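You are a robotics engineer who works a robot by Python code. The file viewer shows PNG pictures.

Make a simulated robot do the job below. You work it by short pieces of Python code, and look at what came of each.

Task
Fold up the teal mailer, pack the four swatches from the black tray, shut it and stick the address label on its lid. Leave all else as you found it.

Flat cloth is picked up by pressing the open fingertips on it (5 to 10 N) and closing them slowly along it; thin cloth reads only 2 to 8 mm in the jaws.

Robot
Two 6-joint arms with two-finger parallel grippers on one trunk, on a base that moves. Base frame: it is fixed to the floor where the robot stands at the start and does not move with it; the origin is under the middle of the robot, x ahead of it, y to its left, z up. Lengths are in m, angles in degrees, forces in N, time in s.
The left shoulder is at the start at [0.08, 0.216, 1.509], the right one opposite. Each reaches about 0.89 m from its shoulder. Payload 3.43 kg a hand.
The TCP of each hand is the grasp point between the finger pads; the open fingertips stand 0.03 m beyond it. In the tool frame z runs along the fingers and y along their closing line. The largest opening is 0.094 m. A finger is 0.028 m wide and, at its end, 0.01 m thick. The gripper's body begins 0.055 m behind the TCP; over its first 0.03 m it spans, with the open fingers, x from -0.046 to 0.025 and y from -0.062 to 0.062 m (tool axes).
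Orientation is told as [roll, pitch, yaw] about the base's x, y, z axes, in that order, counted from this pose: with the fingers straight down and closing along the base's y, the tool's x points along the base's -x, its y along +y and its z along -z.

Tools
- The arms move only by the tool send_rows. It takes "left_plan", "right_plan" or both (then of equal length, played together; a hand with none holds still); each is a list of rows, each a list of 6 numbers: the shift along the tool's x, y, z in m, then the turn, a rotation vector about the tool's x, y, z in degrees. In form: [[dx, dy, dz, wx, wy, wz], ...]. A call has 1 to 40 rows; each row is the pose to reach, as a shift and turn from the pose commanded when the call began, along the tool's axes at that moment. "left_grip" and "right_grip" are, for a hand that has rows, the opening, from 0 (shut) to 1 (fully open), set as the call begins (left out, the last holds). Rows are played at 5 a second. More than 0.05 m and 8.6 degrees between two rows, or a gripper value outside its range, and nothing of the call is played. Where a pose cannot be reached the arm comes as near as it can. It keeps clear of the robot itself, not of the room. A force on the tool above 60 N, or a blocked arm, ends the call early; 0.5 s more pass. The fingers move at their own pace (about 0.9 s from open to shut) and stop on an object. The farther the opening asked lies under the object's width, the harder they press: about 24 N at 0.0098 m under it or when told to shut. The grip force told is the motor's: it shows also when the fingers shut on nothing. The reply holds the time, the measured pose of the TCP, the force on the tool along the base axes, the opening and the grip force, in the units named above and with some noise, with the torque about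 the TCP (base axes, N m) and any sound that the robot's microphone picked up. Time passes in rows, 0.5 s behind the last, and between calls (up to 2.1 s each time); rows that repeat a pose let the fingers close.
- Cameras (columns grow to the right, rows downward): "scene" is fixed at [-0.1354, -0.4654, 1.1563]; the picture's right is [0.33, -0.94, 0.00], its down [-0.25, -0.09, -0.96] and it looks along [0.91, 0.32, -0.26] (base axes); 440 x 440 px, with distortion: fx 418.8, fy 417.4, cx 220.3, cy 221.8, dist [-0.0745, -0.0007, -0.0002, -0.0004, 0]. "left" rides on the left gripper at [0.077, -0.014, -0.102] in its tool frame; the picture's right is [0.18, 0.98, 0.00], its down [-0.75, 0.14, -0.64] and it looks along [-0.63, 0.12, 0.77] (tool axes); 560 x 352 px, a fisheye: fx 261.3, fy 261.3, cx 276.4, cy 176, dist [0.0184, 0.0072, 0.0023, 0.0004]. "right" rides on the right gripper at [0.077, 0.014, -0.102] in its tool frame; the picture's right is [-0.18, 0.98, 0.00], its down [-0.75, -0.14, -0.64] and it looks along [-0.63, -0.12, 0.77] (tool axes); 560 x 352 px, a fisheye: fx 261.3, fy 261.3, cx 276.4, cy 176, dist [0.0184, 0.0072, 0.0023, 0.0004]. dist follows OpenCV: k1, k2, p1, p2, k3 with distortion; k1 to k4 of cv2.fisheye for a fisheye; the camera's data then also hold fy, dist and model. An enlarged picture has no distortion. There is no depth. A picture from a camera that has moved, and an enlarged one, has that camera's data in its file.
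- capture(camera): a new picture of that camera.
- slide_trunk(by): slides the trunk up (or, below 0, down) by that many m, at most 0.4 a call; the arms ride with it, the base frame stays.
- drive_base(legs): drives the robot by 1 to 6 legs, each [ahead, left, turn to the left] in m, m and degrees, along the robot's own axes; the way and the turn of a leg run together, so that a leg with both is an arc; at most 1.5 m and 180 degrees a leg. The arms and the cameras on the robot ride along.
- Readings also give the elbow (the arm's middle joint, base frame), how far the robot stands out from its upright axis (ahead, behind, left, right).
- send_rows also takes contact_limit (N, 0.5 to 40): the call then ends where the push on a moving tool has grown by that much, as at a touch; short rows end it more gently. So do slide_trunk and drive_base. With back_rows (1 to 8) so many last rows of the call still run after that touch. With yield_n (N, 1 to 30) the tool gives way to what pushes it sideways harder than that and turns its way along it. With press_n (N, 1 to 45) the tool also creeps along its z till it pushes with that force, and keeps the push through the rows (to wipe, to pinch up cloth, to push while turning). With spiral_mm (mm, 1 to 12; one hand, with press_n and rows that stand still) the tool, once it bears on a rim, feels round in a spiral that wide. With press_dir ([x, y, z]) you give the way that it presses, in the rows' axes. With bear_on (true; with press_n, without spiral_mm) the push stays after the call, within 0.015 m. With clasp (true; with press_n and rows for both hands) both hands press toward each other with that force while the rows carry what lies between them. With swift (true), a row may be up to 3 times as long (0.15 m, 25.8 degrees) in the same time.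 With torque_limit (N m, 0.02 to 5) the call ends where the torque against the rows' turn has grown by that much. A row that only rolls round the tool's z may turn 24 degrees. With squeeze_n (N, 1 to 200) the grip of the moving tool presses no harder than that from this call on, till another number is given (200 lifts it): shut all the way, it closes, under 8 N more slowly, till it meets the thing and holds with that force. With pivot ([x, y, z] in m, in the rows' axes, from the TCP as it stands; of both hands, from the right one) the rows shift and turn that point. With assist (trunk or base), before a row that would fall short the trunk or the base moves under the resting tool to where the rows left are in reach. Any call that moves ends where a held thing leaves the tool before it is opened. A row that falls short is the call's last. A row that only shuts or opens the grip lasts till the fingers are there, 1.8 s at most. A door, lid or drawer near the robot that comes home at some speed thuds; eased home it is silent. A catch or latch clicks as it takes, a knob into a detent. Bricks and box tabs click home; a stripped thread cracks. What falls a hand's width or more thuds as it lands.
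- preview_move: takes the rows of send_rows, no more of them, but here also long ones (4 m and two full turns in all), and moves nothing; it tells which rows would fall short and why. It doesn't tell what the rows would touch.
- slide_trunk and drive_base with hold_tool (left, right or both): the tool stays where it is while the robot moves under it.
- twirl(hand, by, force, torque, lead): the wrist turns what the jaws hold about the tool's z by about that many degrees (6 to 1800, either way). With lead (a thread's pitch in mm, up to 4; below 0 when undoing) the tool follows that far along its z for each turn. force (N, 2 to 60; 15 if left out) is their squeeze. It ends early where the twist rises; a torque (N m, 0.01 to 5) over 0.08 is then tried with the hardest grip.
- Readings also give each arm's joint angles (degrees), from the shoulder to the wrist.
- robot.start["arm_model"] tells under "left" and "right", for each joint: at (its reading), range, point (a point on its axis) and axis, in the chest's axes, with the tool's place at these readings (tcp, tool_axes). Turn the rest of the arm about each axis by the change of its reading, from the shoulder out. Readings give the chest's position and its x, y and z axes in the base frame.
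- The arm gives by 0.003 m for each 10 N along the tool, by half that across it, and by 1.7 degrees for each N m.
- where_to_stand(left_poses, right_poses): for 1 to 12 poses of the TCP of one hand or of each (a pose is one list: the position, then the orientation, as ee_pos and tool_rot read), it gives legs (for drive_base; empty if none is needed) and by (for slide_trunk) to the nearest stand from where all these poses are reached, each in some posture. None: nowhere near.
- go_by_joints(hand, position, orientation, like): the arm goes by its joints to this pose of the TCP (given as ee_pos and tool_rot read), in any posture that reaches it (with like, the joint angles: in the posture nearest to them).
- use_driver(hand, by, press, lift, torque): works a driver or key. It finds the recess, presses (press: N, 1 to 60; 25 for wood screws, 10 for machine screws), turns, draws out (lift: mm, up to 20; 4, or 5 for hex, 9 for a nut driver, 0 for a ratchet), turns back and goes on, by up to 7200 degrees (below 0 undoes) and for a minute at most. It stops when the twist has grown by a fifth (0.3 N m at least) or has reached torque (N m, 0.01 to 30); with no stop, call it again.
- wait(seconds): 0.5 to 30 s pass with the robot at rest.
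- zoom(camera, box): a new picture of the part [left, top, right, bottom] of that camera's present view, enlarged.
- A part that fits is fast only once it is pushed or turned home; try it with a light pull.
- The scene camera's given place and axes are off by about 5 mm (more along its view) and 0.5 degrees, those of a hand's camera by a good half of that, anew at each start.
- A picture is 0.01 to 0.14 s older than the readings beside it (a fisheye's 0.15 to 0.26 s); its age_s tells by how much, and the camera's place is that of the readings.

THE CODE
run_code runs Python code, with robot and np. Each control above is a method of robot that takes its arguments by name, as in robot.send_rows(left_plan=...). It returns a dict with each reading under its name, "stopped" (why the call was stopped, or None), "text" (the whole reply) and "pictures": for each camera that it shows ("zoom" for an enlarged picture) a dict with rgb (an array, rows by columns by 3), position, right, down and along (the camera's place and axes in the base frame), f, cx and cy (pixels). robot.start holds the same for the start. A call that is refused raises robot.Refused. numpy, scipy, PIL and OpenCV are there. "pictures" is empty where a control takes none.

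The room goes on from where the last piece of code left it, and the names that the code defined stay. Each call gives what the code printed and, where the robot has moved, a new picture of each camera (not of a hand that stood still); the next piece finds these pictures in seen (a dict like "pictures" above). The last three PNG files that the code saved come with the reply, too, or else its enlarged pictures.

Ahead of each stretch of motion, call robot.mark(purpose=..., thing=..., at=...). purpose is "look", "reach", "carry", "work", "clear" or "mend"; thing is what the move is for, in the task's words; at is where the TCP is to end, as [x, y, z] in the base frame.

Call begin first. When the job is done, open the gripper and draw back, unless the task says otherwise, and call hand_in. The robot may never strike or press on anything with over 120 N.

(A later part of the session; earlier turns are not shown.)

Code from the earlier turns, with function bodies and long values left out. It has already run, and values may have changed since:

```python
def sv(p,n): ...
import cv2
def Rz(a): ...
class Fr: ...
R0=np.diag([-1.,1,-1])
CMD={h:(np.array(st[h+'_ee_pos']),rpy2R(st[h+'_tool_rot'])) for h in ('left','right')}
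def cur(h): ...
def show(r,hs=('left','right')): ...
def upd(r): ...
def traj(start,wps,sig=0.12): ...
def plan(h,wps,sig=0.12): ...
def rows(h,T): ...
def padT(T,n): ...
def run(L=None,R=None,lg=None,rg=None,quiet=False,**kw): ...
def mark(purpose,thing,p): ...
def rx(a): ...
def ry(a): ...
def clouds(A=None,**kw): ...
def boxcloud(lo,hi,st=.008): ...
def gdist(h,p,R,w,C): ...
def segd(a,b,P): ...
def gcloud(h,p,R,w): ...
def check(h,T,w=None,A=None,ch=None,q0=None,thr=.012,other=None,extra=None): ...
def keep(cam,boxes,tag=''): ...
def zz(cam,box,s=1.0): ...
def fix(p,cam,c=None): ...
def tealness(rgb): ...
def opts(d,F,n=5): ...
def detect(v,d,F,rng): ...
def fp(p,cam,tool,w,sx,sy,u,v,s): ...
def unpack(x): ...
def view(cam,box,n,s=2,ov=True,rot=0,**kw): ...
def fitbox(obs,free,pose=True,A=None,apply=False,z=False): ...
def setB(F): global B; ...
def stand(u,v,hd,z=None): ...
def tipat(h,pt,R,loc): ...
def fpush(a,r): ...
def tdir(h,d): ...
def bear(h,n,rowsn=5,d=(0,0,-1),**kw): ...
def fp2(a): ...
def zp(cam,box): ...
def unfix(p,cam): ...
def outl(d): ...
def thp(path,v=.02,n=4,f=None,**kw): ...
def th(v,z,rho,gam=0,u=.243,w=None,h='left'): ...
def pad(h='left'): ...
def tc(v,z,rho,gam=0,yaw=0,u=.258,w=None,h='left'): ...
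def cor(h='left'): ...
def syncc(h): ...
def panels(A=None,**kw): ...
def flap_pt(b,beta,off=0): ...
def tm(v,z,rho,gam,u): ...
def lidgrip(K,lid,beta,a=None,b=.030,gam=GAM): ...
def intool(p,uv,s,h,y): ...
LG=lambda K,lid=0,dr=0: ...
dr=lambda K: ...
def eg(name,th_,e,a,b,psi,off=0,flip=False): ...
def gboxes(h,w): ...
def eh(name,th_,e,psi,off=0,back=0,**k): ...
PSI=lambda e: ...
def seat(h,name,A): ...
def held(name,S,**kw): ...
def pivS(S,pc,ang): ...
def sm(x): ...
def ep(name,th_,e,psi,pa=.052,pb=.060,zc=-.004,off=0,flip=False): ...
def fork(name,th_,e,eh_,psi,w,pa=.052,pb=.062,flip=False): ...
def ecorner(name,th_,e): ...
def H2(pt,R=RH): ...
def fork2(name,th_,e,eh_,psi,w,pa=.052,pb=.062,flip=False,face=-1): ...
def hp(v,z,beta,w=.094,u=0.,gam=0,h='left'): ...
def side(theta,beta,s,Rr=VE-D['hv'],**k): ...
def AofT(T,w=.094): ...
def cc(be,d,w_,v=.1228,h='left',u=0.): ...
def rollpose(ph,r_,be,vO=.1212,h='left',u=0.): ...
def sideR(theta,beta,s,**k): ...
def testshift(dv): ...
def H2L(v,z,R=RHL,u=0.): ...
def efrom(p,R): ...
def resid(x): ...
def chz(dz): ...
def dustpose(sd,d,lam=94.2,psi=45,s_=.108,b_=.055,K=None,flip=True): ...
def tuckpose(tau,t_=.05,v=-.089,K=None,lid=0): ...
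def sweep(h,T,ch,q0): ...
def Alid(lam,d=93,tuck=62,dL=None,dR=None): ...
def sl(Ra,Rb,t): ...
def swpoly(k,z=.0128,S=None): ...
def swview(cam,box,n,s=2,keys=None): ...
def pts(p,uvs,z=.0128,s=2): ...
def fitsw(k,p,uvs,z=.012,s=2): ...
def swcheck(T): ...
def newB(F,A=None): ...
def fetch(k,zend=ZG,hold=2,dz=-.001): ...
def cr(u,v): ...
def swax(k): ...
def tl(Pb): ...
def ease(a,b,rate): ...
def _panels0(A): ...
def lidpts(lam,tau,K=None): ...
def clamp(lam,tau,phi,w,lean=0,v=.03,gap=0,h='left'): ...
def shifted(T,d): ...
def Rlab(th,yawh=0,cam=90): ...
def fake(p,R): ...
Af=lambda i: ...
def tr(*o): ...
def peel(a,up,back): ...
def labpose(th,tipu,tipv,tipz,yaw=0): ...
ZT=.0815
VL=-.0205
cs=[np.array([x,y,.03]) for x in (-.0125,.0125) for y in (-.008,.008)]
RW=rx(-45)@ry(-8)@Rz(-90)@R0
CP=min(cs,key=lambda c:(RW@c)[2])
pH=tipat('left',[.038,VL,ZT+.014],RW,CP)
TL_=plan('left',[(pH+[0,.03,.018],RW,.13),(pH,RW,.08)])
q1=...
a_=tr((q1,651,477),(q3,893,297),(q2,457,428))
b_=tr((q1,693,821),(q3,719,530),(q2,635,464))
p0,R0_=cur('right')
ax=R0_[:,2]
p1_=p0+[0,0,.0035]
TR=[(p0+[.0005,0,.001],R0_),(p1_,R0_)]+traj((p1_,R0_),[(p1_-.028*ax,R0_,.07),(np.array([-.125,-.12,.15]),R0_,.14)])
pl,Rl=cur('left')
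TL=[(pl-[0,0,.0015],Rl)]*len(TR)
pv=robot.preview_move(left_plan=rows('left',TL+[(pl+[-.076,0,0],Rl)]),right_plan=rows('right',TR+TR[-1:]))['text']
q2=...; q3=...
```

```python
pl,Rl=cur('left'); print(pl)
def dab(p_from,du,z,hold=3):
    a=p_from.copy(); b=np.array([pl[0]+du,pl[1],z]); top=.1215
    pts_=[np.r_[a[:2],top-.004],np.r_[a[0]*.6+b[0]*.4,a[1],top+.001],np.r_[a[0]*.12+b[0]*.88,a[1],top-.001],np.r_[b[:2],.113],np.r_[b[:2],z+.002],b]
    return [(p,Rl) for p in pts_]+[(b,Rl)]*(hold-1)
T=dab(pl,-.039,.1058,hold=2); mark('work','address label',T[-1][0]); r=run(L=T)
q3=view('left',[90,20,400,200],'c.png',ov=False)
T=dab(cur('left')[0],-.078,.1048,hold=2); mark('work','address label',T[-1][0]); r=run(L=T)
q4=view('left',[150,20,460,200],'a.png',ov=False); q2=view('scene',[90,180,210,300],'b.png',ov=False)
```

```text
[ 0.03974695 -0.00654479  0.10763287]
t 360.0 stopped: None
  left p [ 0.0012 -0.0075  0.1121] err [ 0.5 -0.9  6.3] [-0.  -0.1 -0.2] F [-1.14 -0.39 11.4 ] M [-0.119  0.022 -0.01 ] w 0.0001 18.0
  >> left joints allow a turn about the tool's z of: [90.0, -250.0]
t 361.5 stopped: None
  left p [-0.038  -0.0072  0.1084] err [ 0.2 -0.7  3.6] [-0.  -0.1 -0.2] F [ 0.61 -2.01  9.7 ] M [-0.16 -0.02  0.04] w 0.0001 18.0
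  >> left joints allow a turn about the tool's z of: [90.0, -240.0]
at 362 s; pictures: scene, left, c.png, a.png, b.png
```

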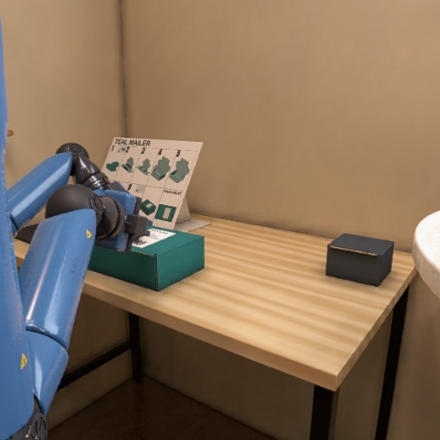

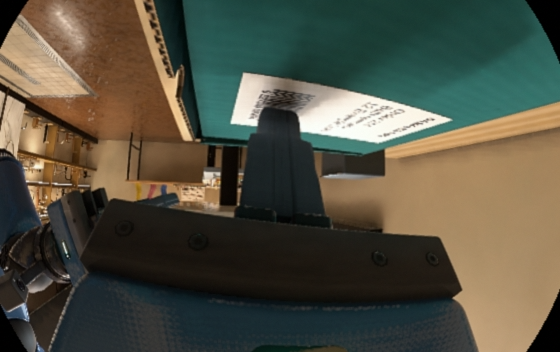

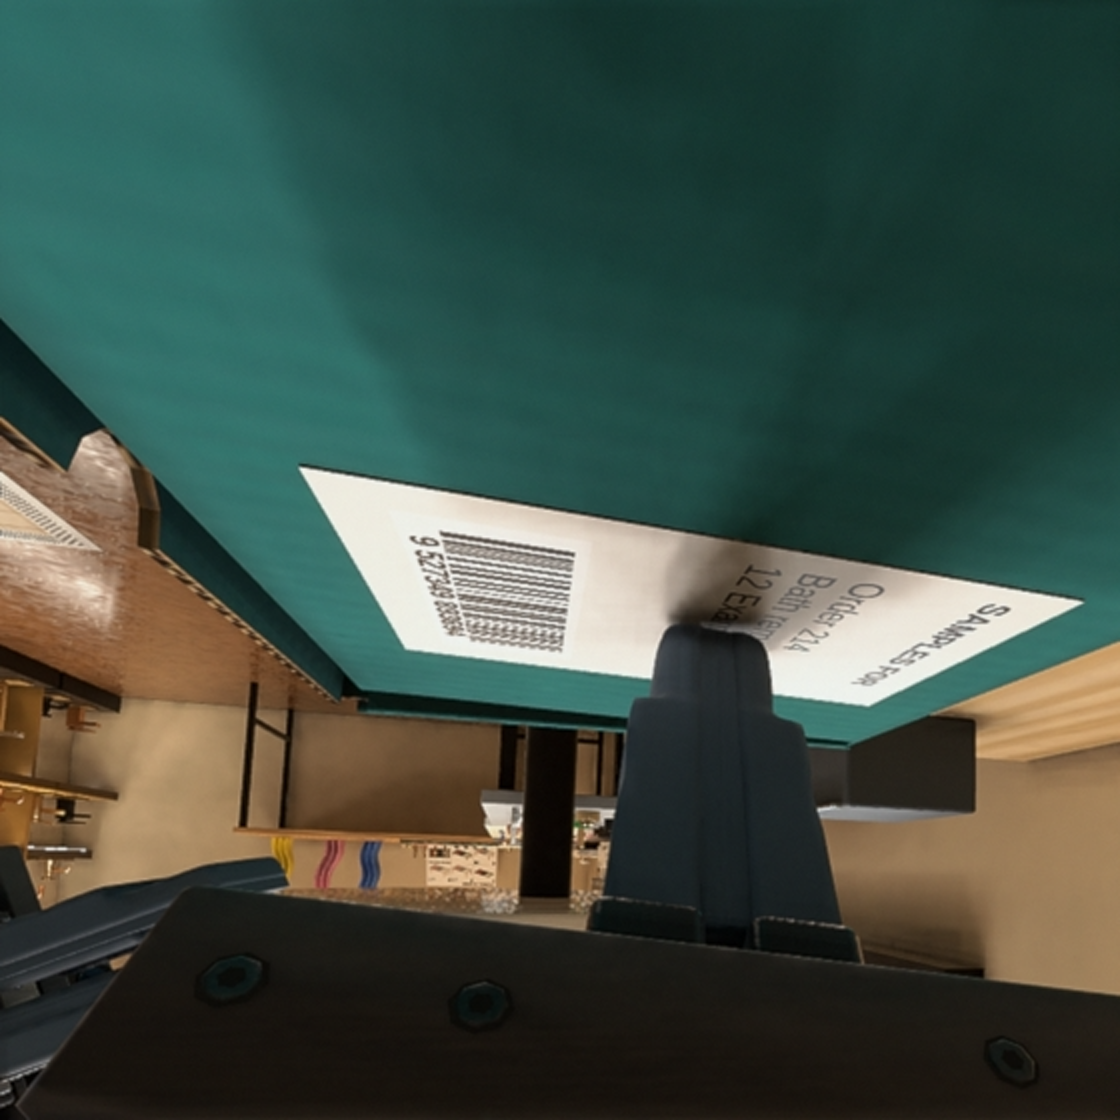

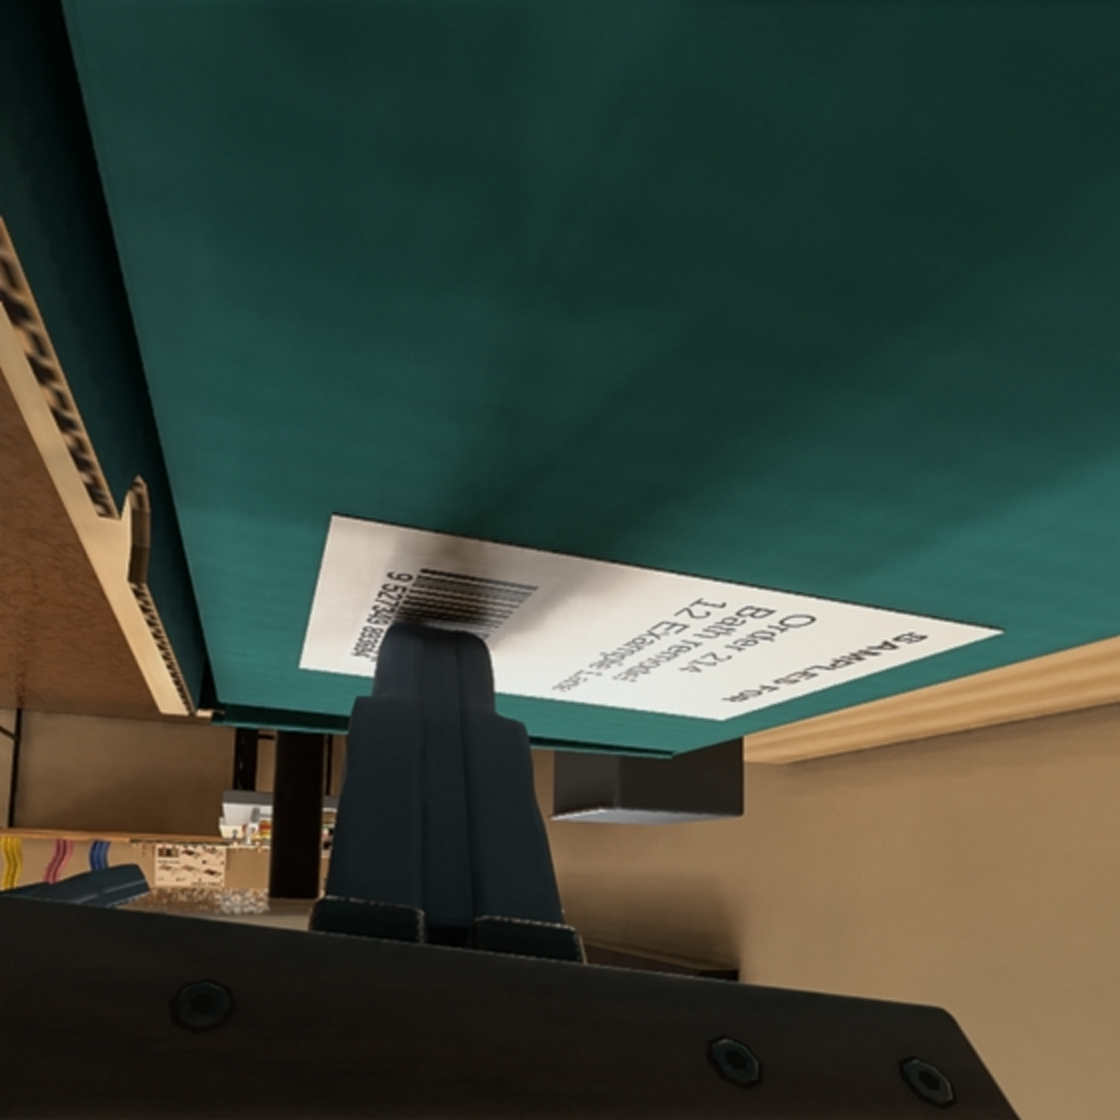

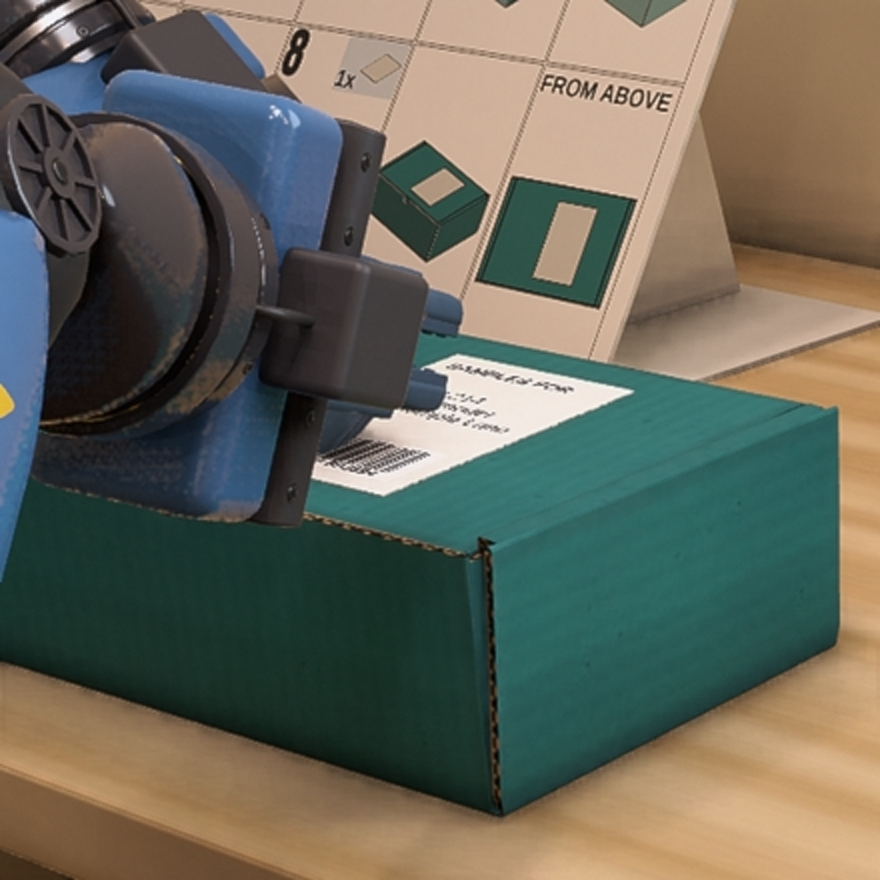

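```python
pl,Rl=cur('left'); pr,Rr=cur('right')
Re=rx(-42)@ry(-24)@Rz(-90)@R0
TL=plan('left',[(pl+[0,.002,.025],Rl,.1),((-.06,.15,.205),Re,.17)]); TR=plan('right',[((-.135,-.15,.225),Rr,.08)])
check('left',TL,w=.06,thr=.012); check('right',TR,w=.06,thr=.012)
n=max(len(TL),len(TR)); pv=robot.preview_move(left_plan=rows('left',padT(TL,n)),right_plan=rows('right',padT(TR,n)))['text']; print(pv)
if 'every row' in pv:
    mark('clear','mailer',TL[-1][0]); r=run(L=TL,R=TR,lg=.7,rg=.7)
    q3=view('left',[200,0,440,150],'c.png',ov=False); q2=view('scene',[70,190,220,300],'b.png',ov=False); q1=view('right',[110,0,290,130],'a.png',ov=False)
```

```text
left 9 rows; ik err 0.0001 qmin [   7.   20.   97.   47. -114.  -75.] qmax [  27.   22.  112.   53. -105.  -73.] maxstep 3.0
   near: lid/tip-1 -0@0, tuck/tip-1 1@0, lid/tip+1 4@0, F/tip-1 8@0
right 7 rows; ik err 0.0001 qmin [-37.  -9. 128. -21. -66. 107.] qmax [-33.  -6. 140. -14. -53. 116.] maxstep 3.0
   near: 
every row is in reach
t 364.4 stopped: None
  left p [-0.0572  0.1501  0.2052] err [2.8 0.1 0.2] [ 0.2  0.5 -0.4] F [-0.39 -0.1  -0.1 ] M [ 0.036 -0.022 -0.01 ] w 0.0659 0.0
  right p [-0.1346 -0.1484  0.2257] err [0.4 1.6 0.7] [-0.3  0.2  0.1] F [ 0.02 -0.1  -0.1 ] M [-0.007 -0.053  0.03 ] w 0.0656 0.0
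  >> left joints allow a turn about the tool's z of: [90.0, -240.0]
  >> right joints allow a turn about the tool's z of: [60.0, -280.0]
at 364 s; pictures: scene, right, left, c.png, b.png, a.png
```

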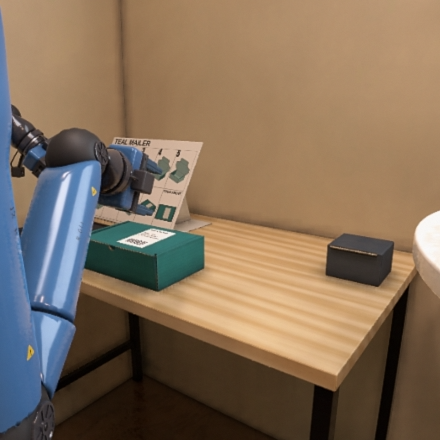

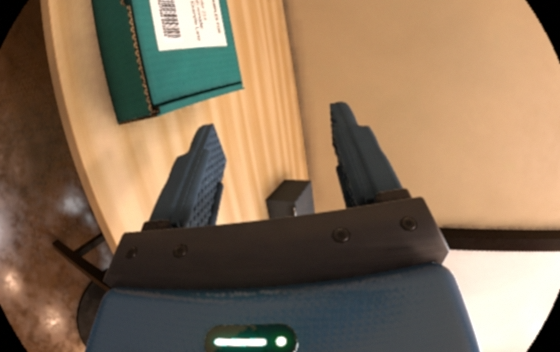

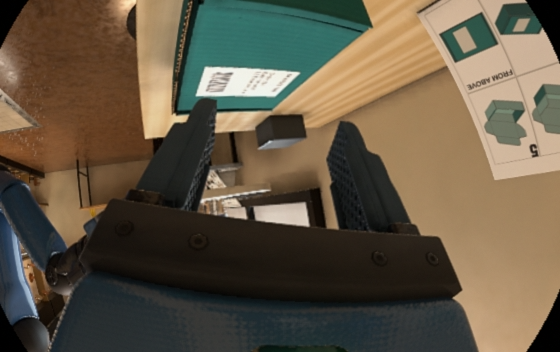

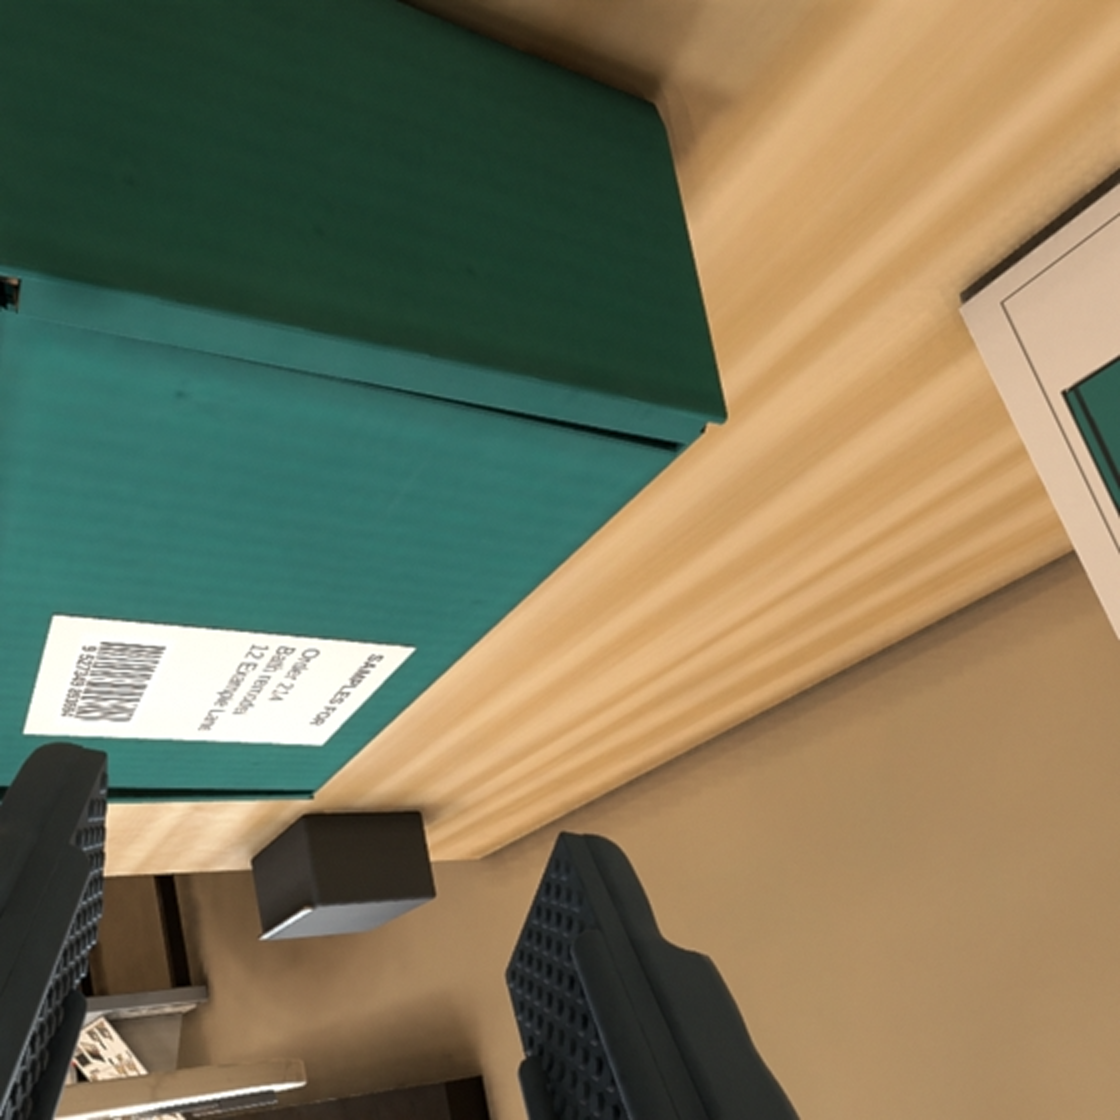

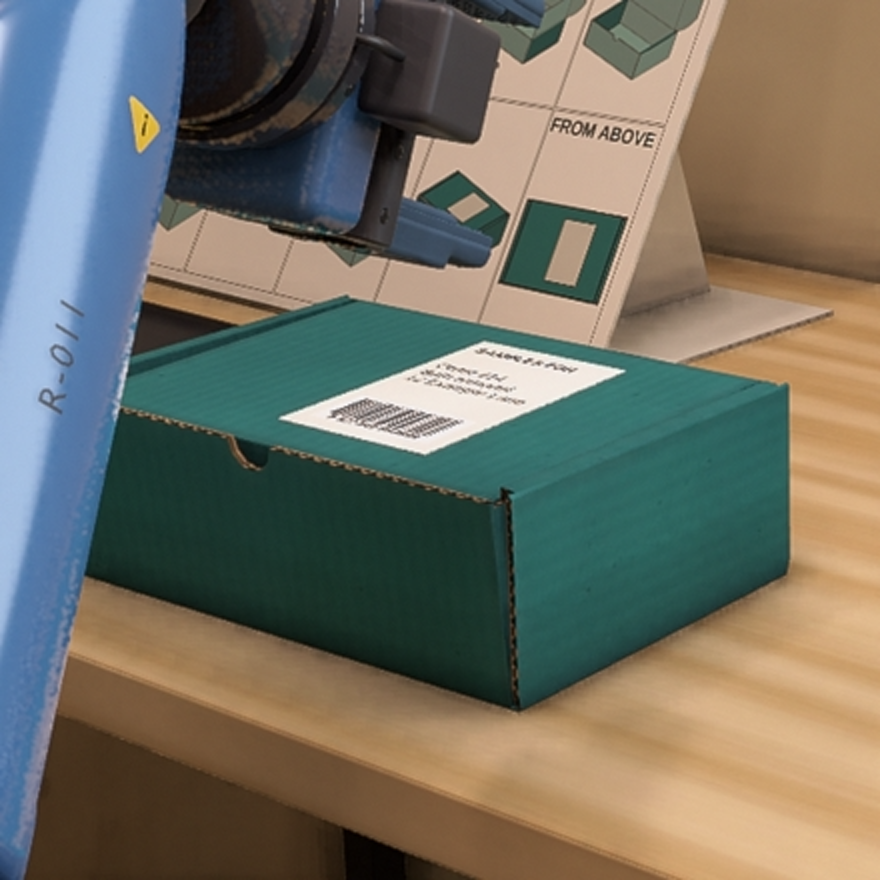

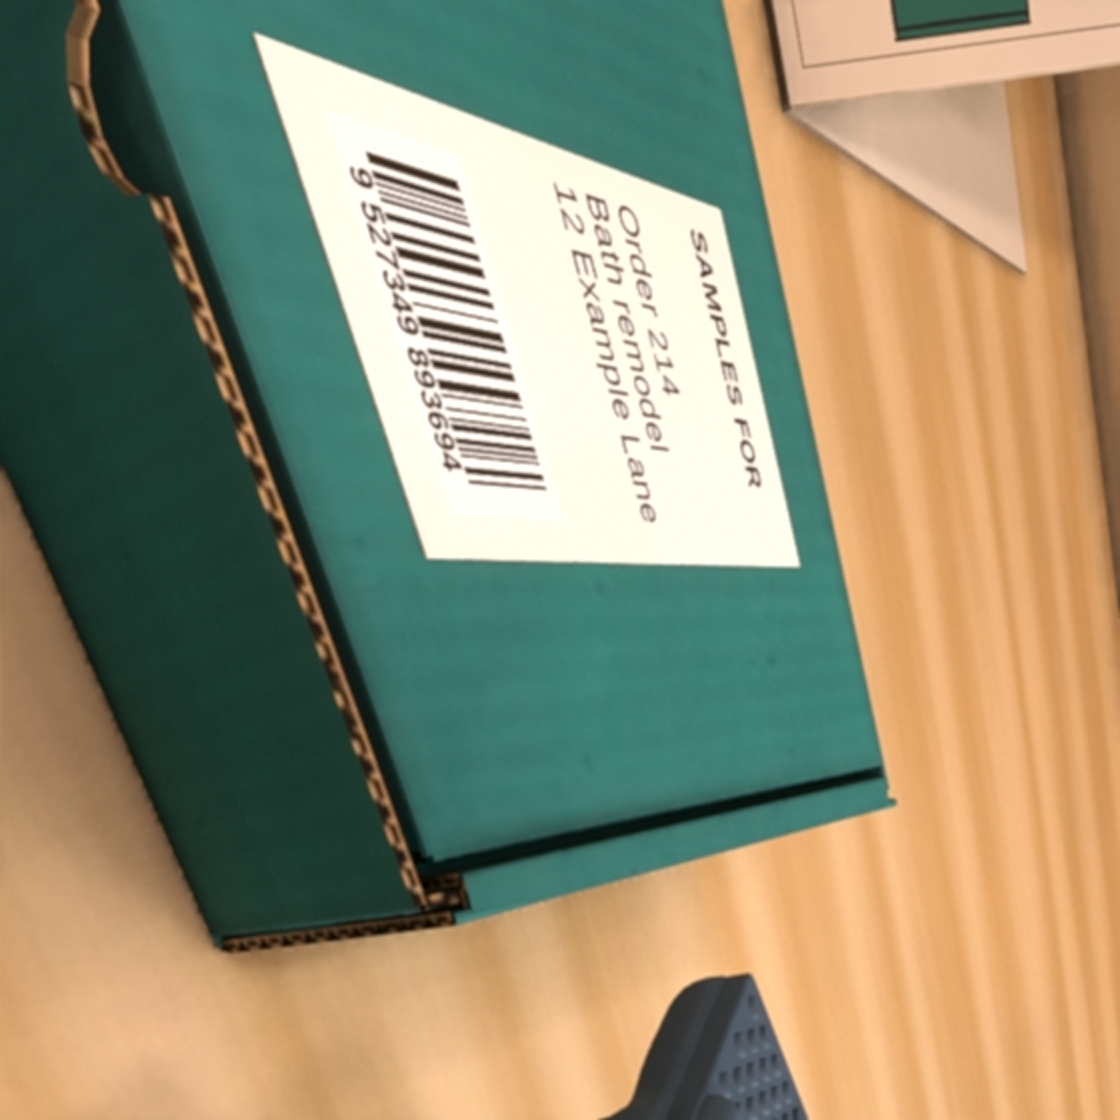

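```python
cs_=[tr((q1,255,33),(q2,280,417),(q3,53,616)),tr((q1,720,209),(q2,482,342),(q3,414,648)),tr((q1,800,567),(q2,625,370),(q3,322,745)),tr((q1,427,559),(q2,422,454),(q3,24,733))]
for c_ in cs_: print(c_[0].round(4),c_[1])
print('centre',np.mean([c_[0] for c_ in cs_],0).round(4))
r=upd(robot.wait(seconds=4)); print([l for l in r['text'].split('\n') if 'heard' in l])
q1b=view('right',[110,0,290,130],'a.png',ov=False); print('change',np.abs(cv2.GaussianBlur(q1b['rgb'].astype(float),(0,0),2)-cv2.GaussianBlur(q1['rgb'].astype(float),(0,0),2)).mean())
now=robot.capture(camera='scene')['pictures']['scene']['rgb']; st=robot.start['pictures']['scene']['rgb']
sv(cv2.resize(np.hstack([st[100:400],now[100:400]]),None,fx=1.7,fy=1.7,interpolation=cv2.INTER_CUBIC),'b.png')
q3b=view('left',[330,0,520,60],'c.png',ov=False)
```

```text
[-0.0558  0.0174  0.0765] [0.0005, 0.0009, 0.0006]
[0.057  0.0174 0.08  ] [0.001, 0.0007, 0.0006]
[ 0.0575 -0.0587  0.0801] [0.0009, 0.0008, 0.0007]
[-0.0563 -0.0583  0.0764] [0.0012, 0.0013, 0.0007]
centre [ 0.0006 -0.0206  0.0783]
[]
change 3.206761328701052
at 368 s; pictures: scene, a.png, b.png, c.png
```

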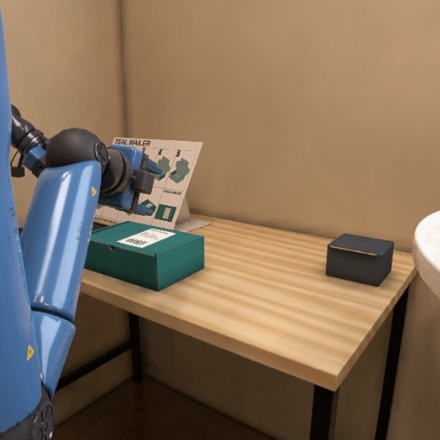

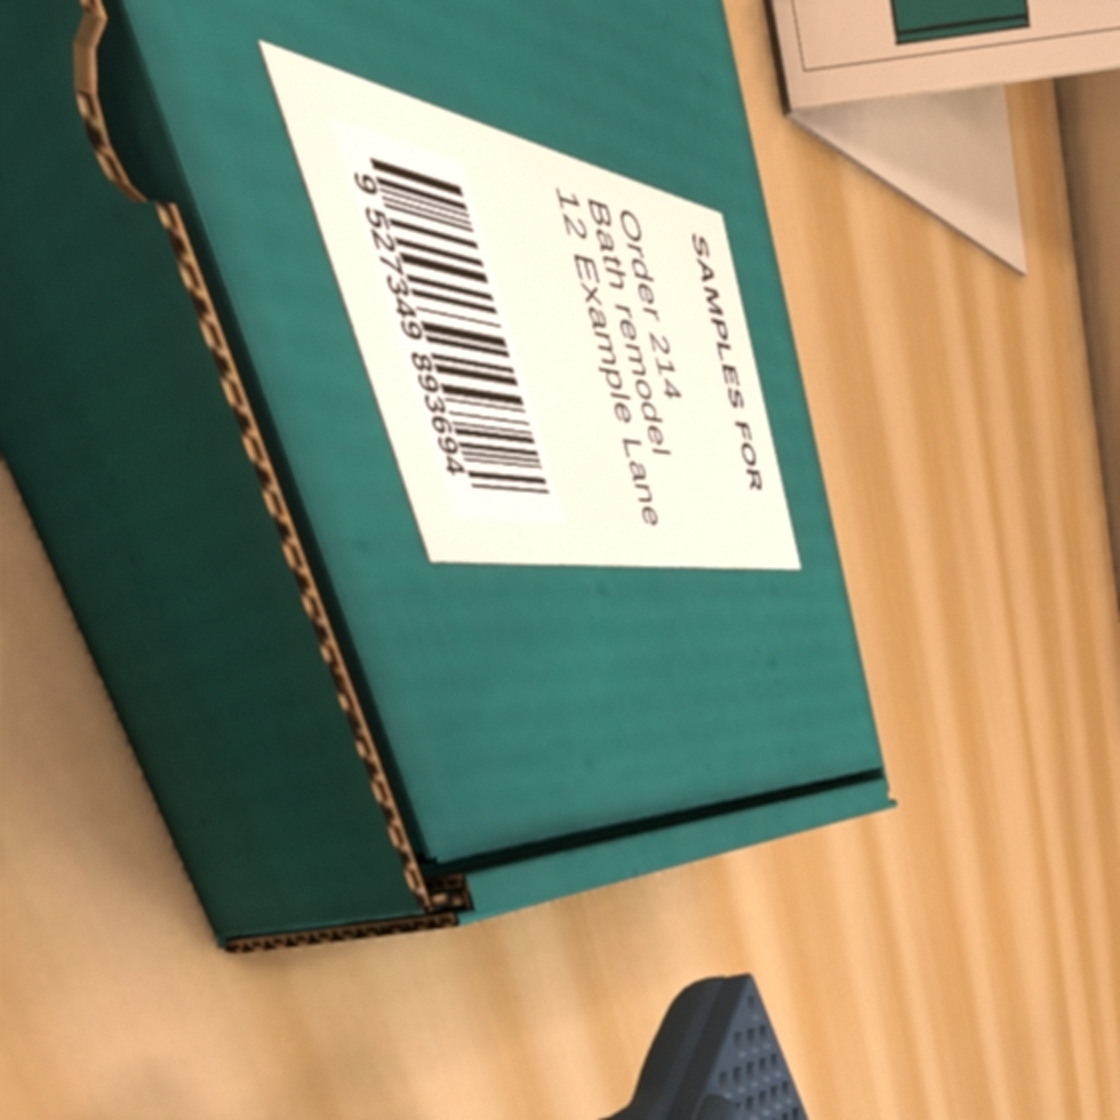

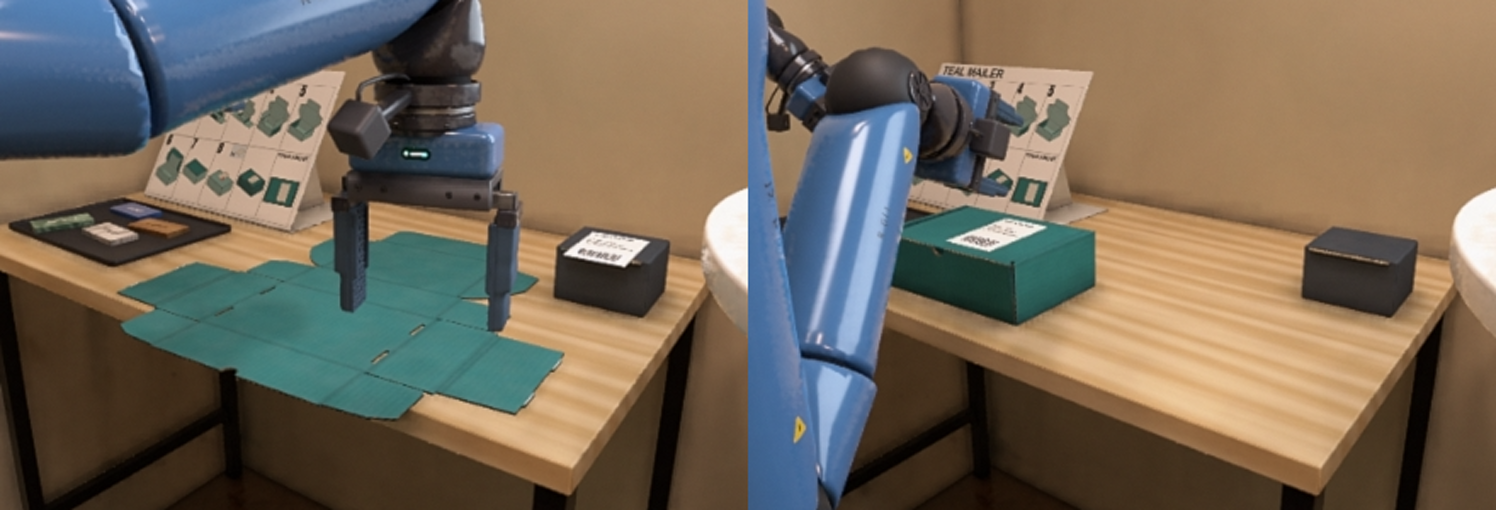

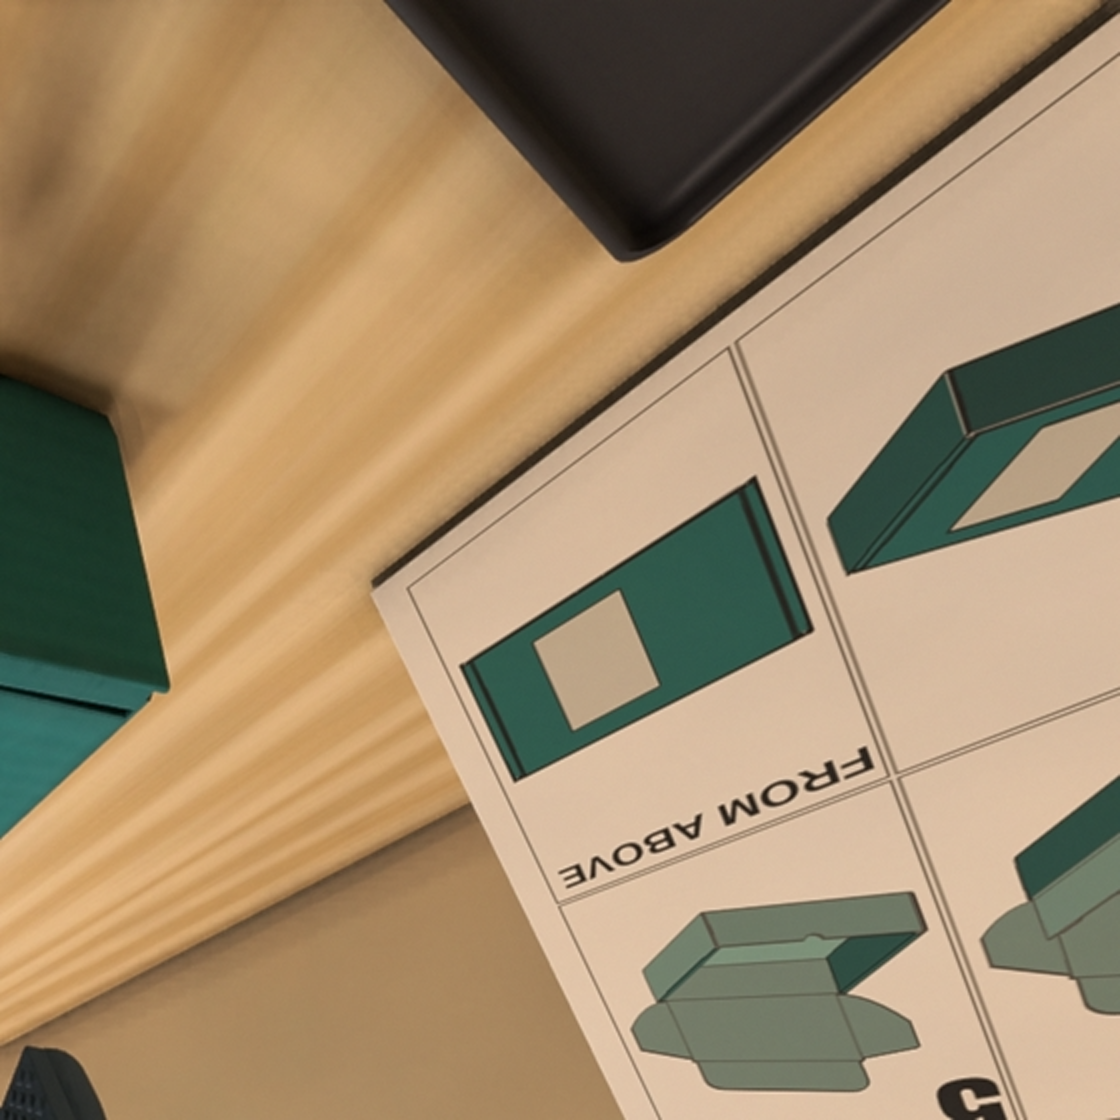

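Request:
hand_in()

```text
Handed in.
```

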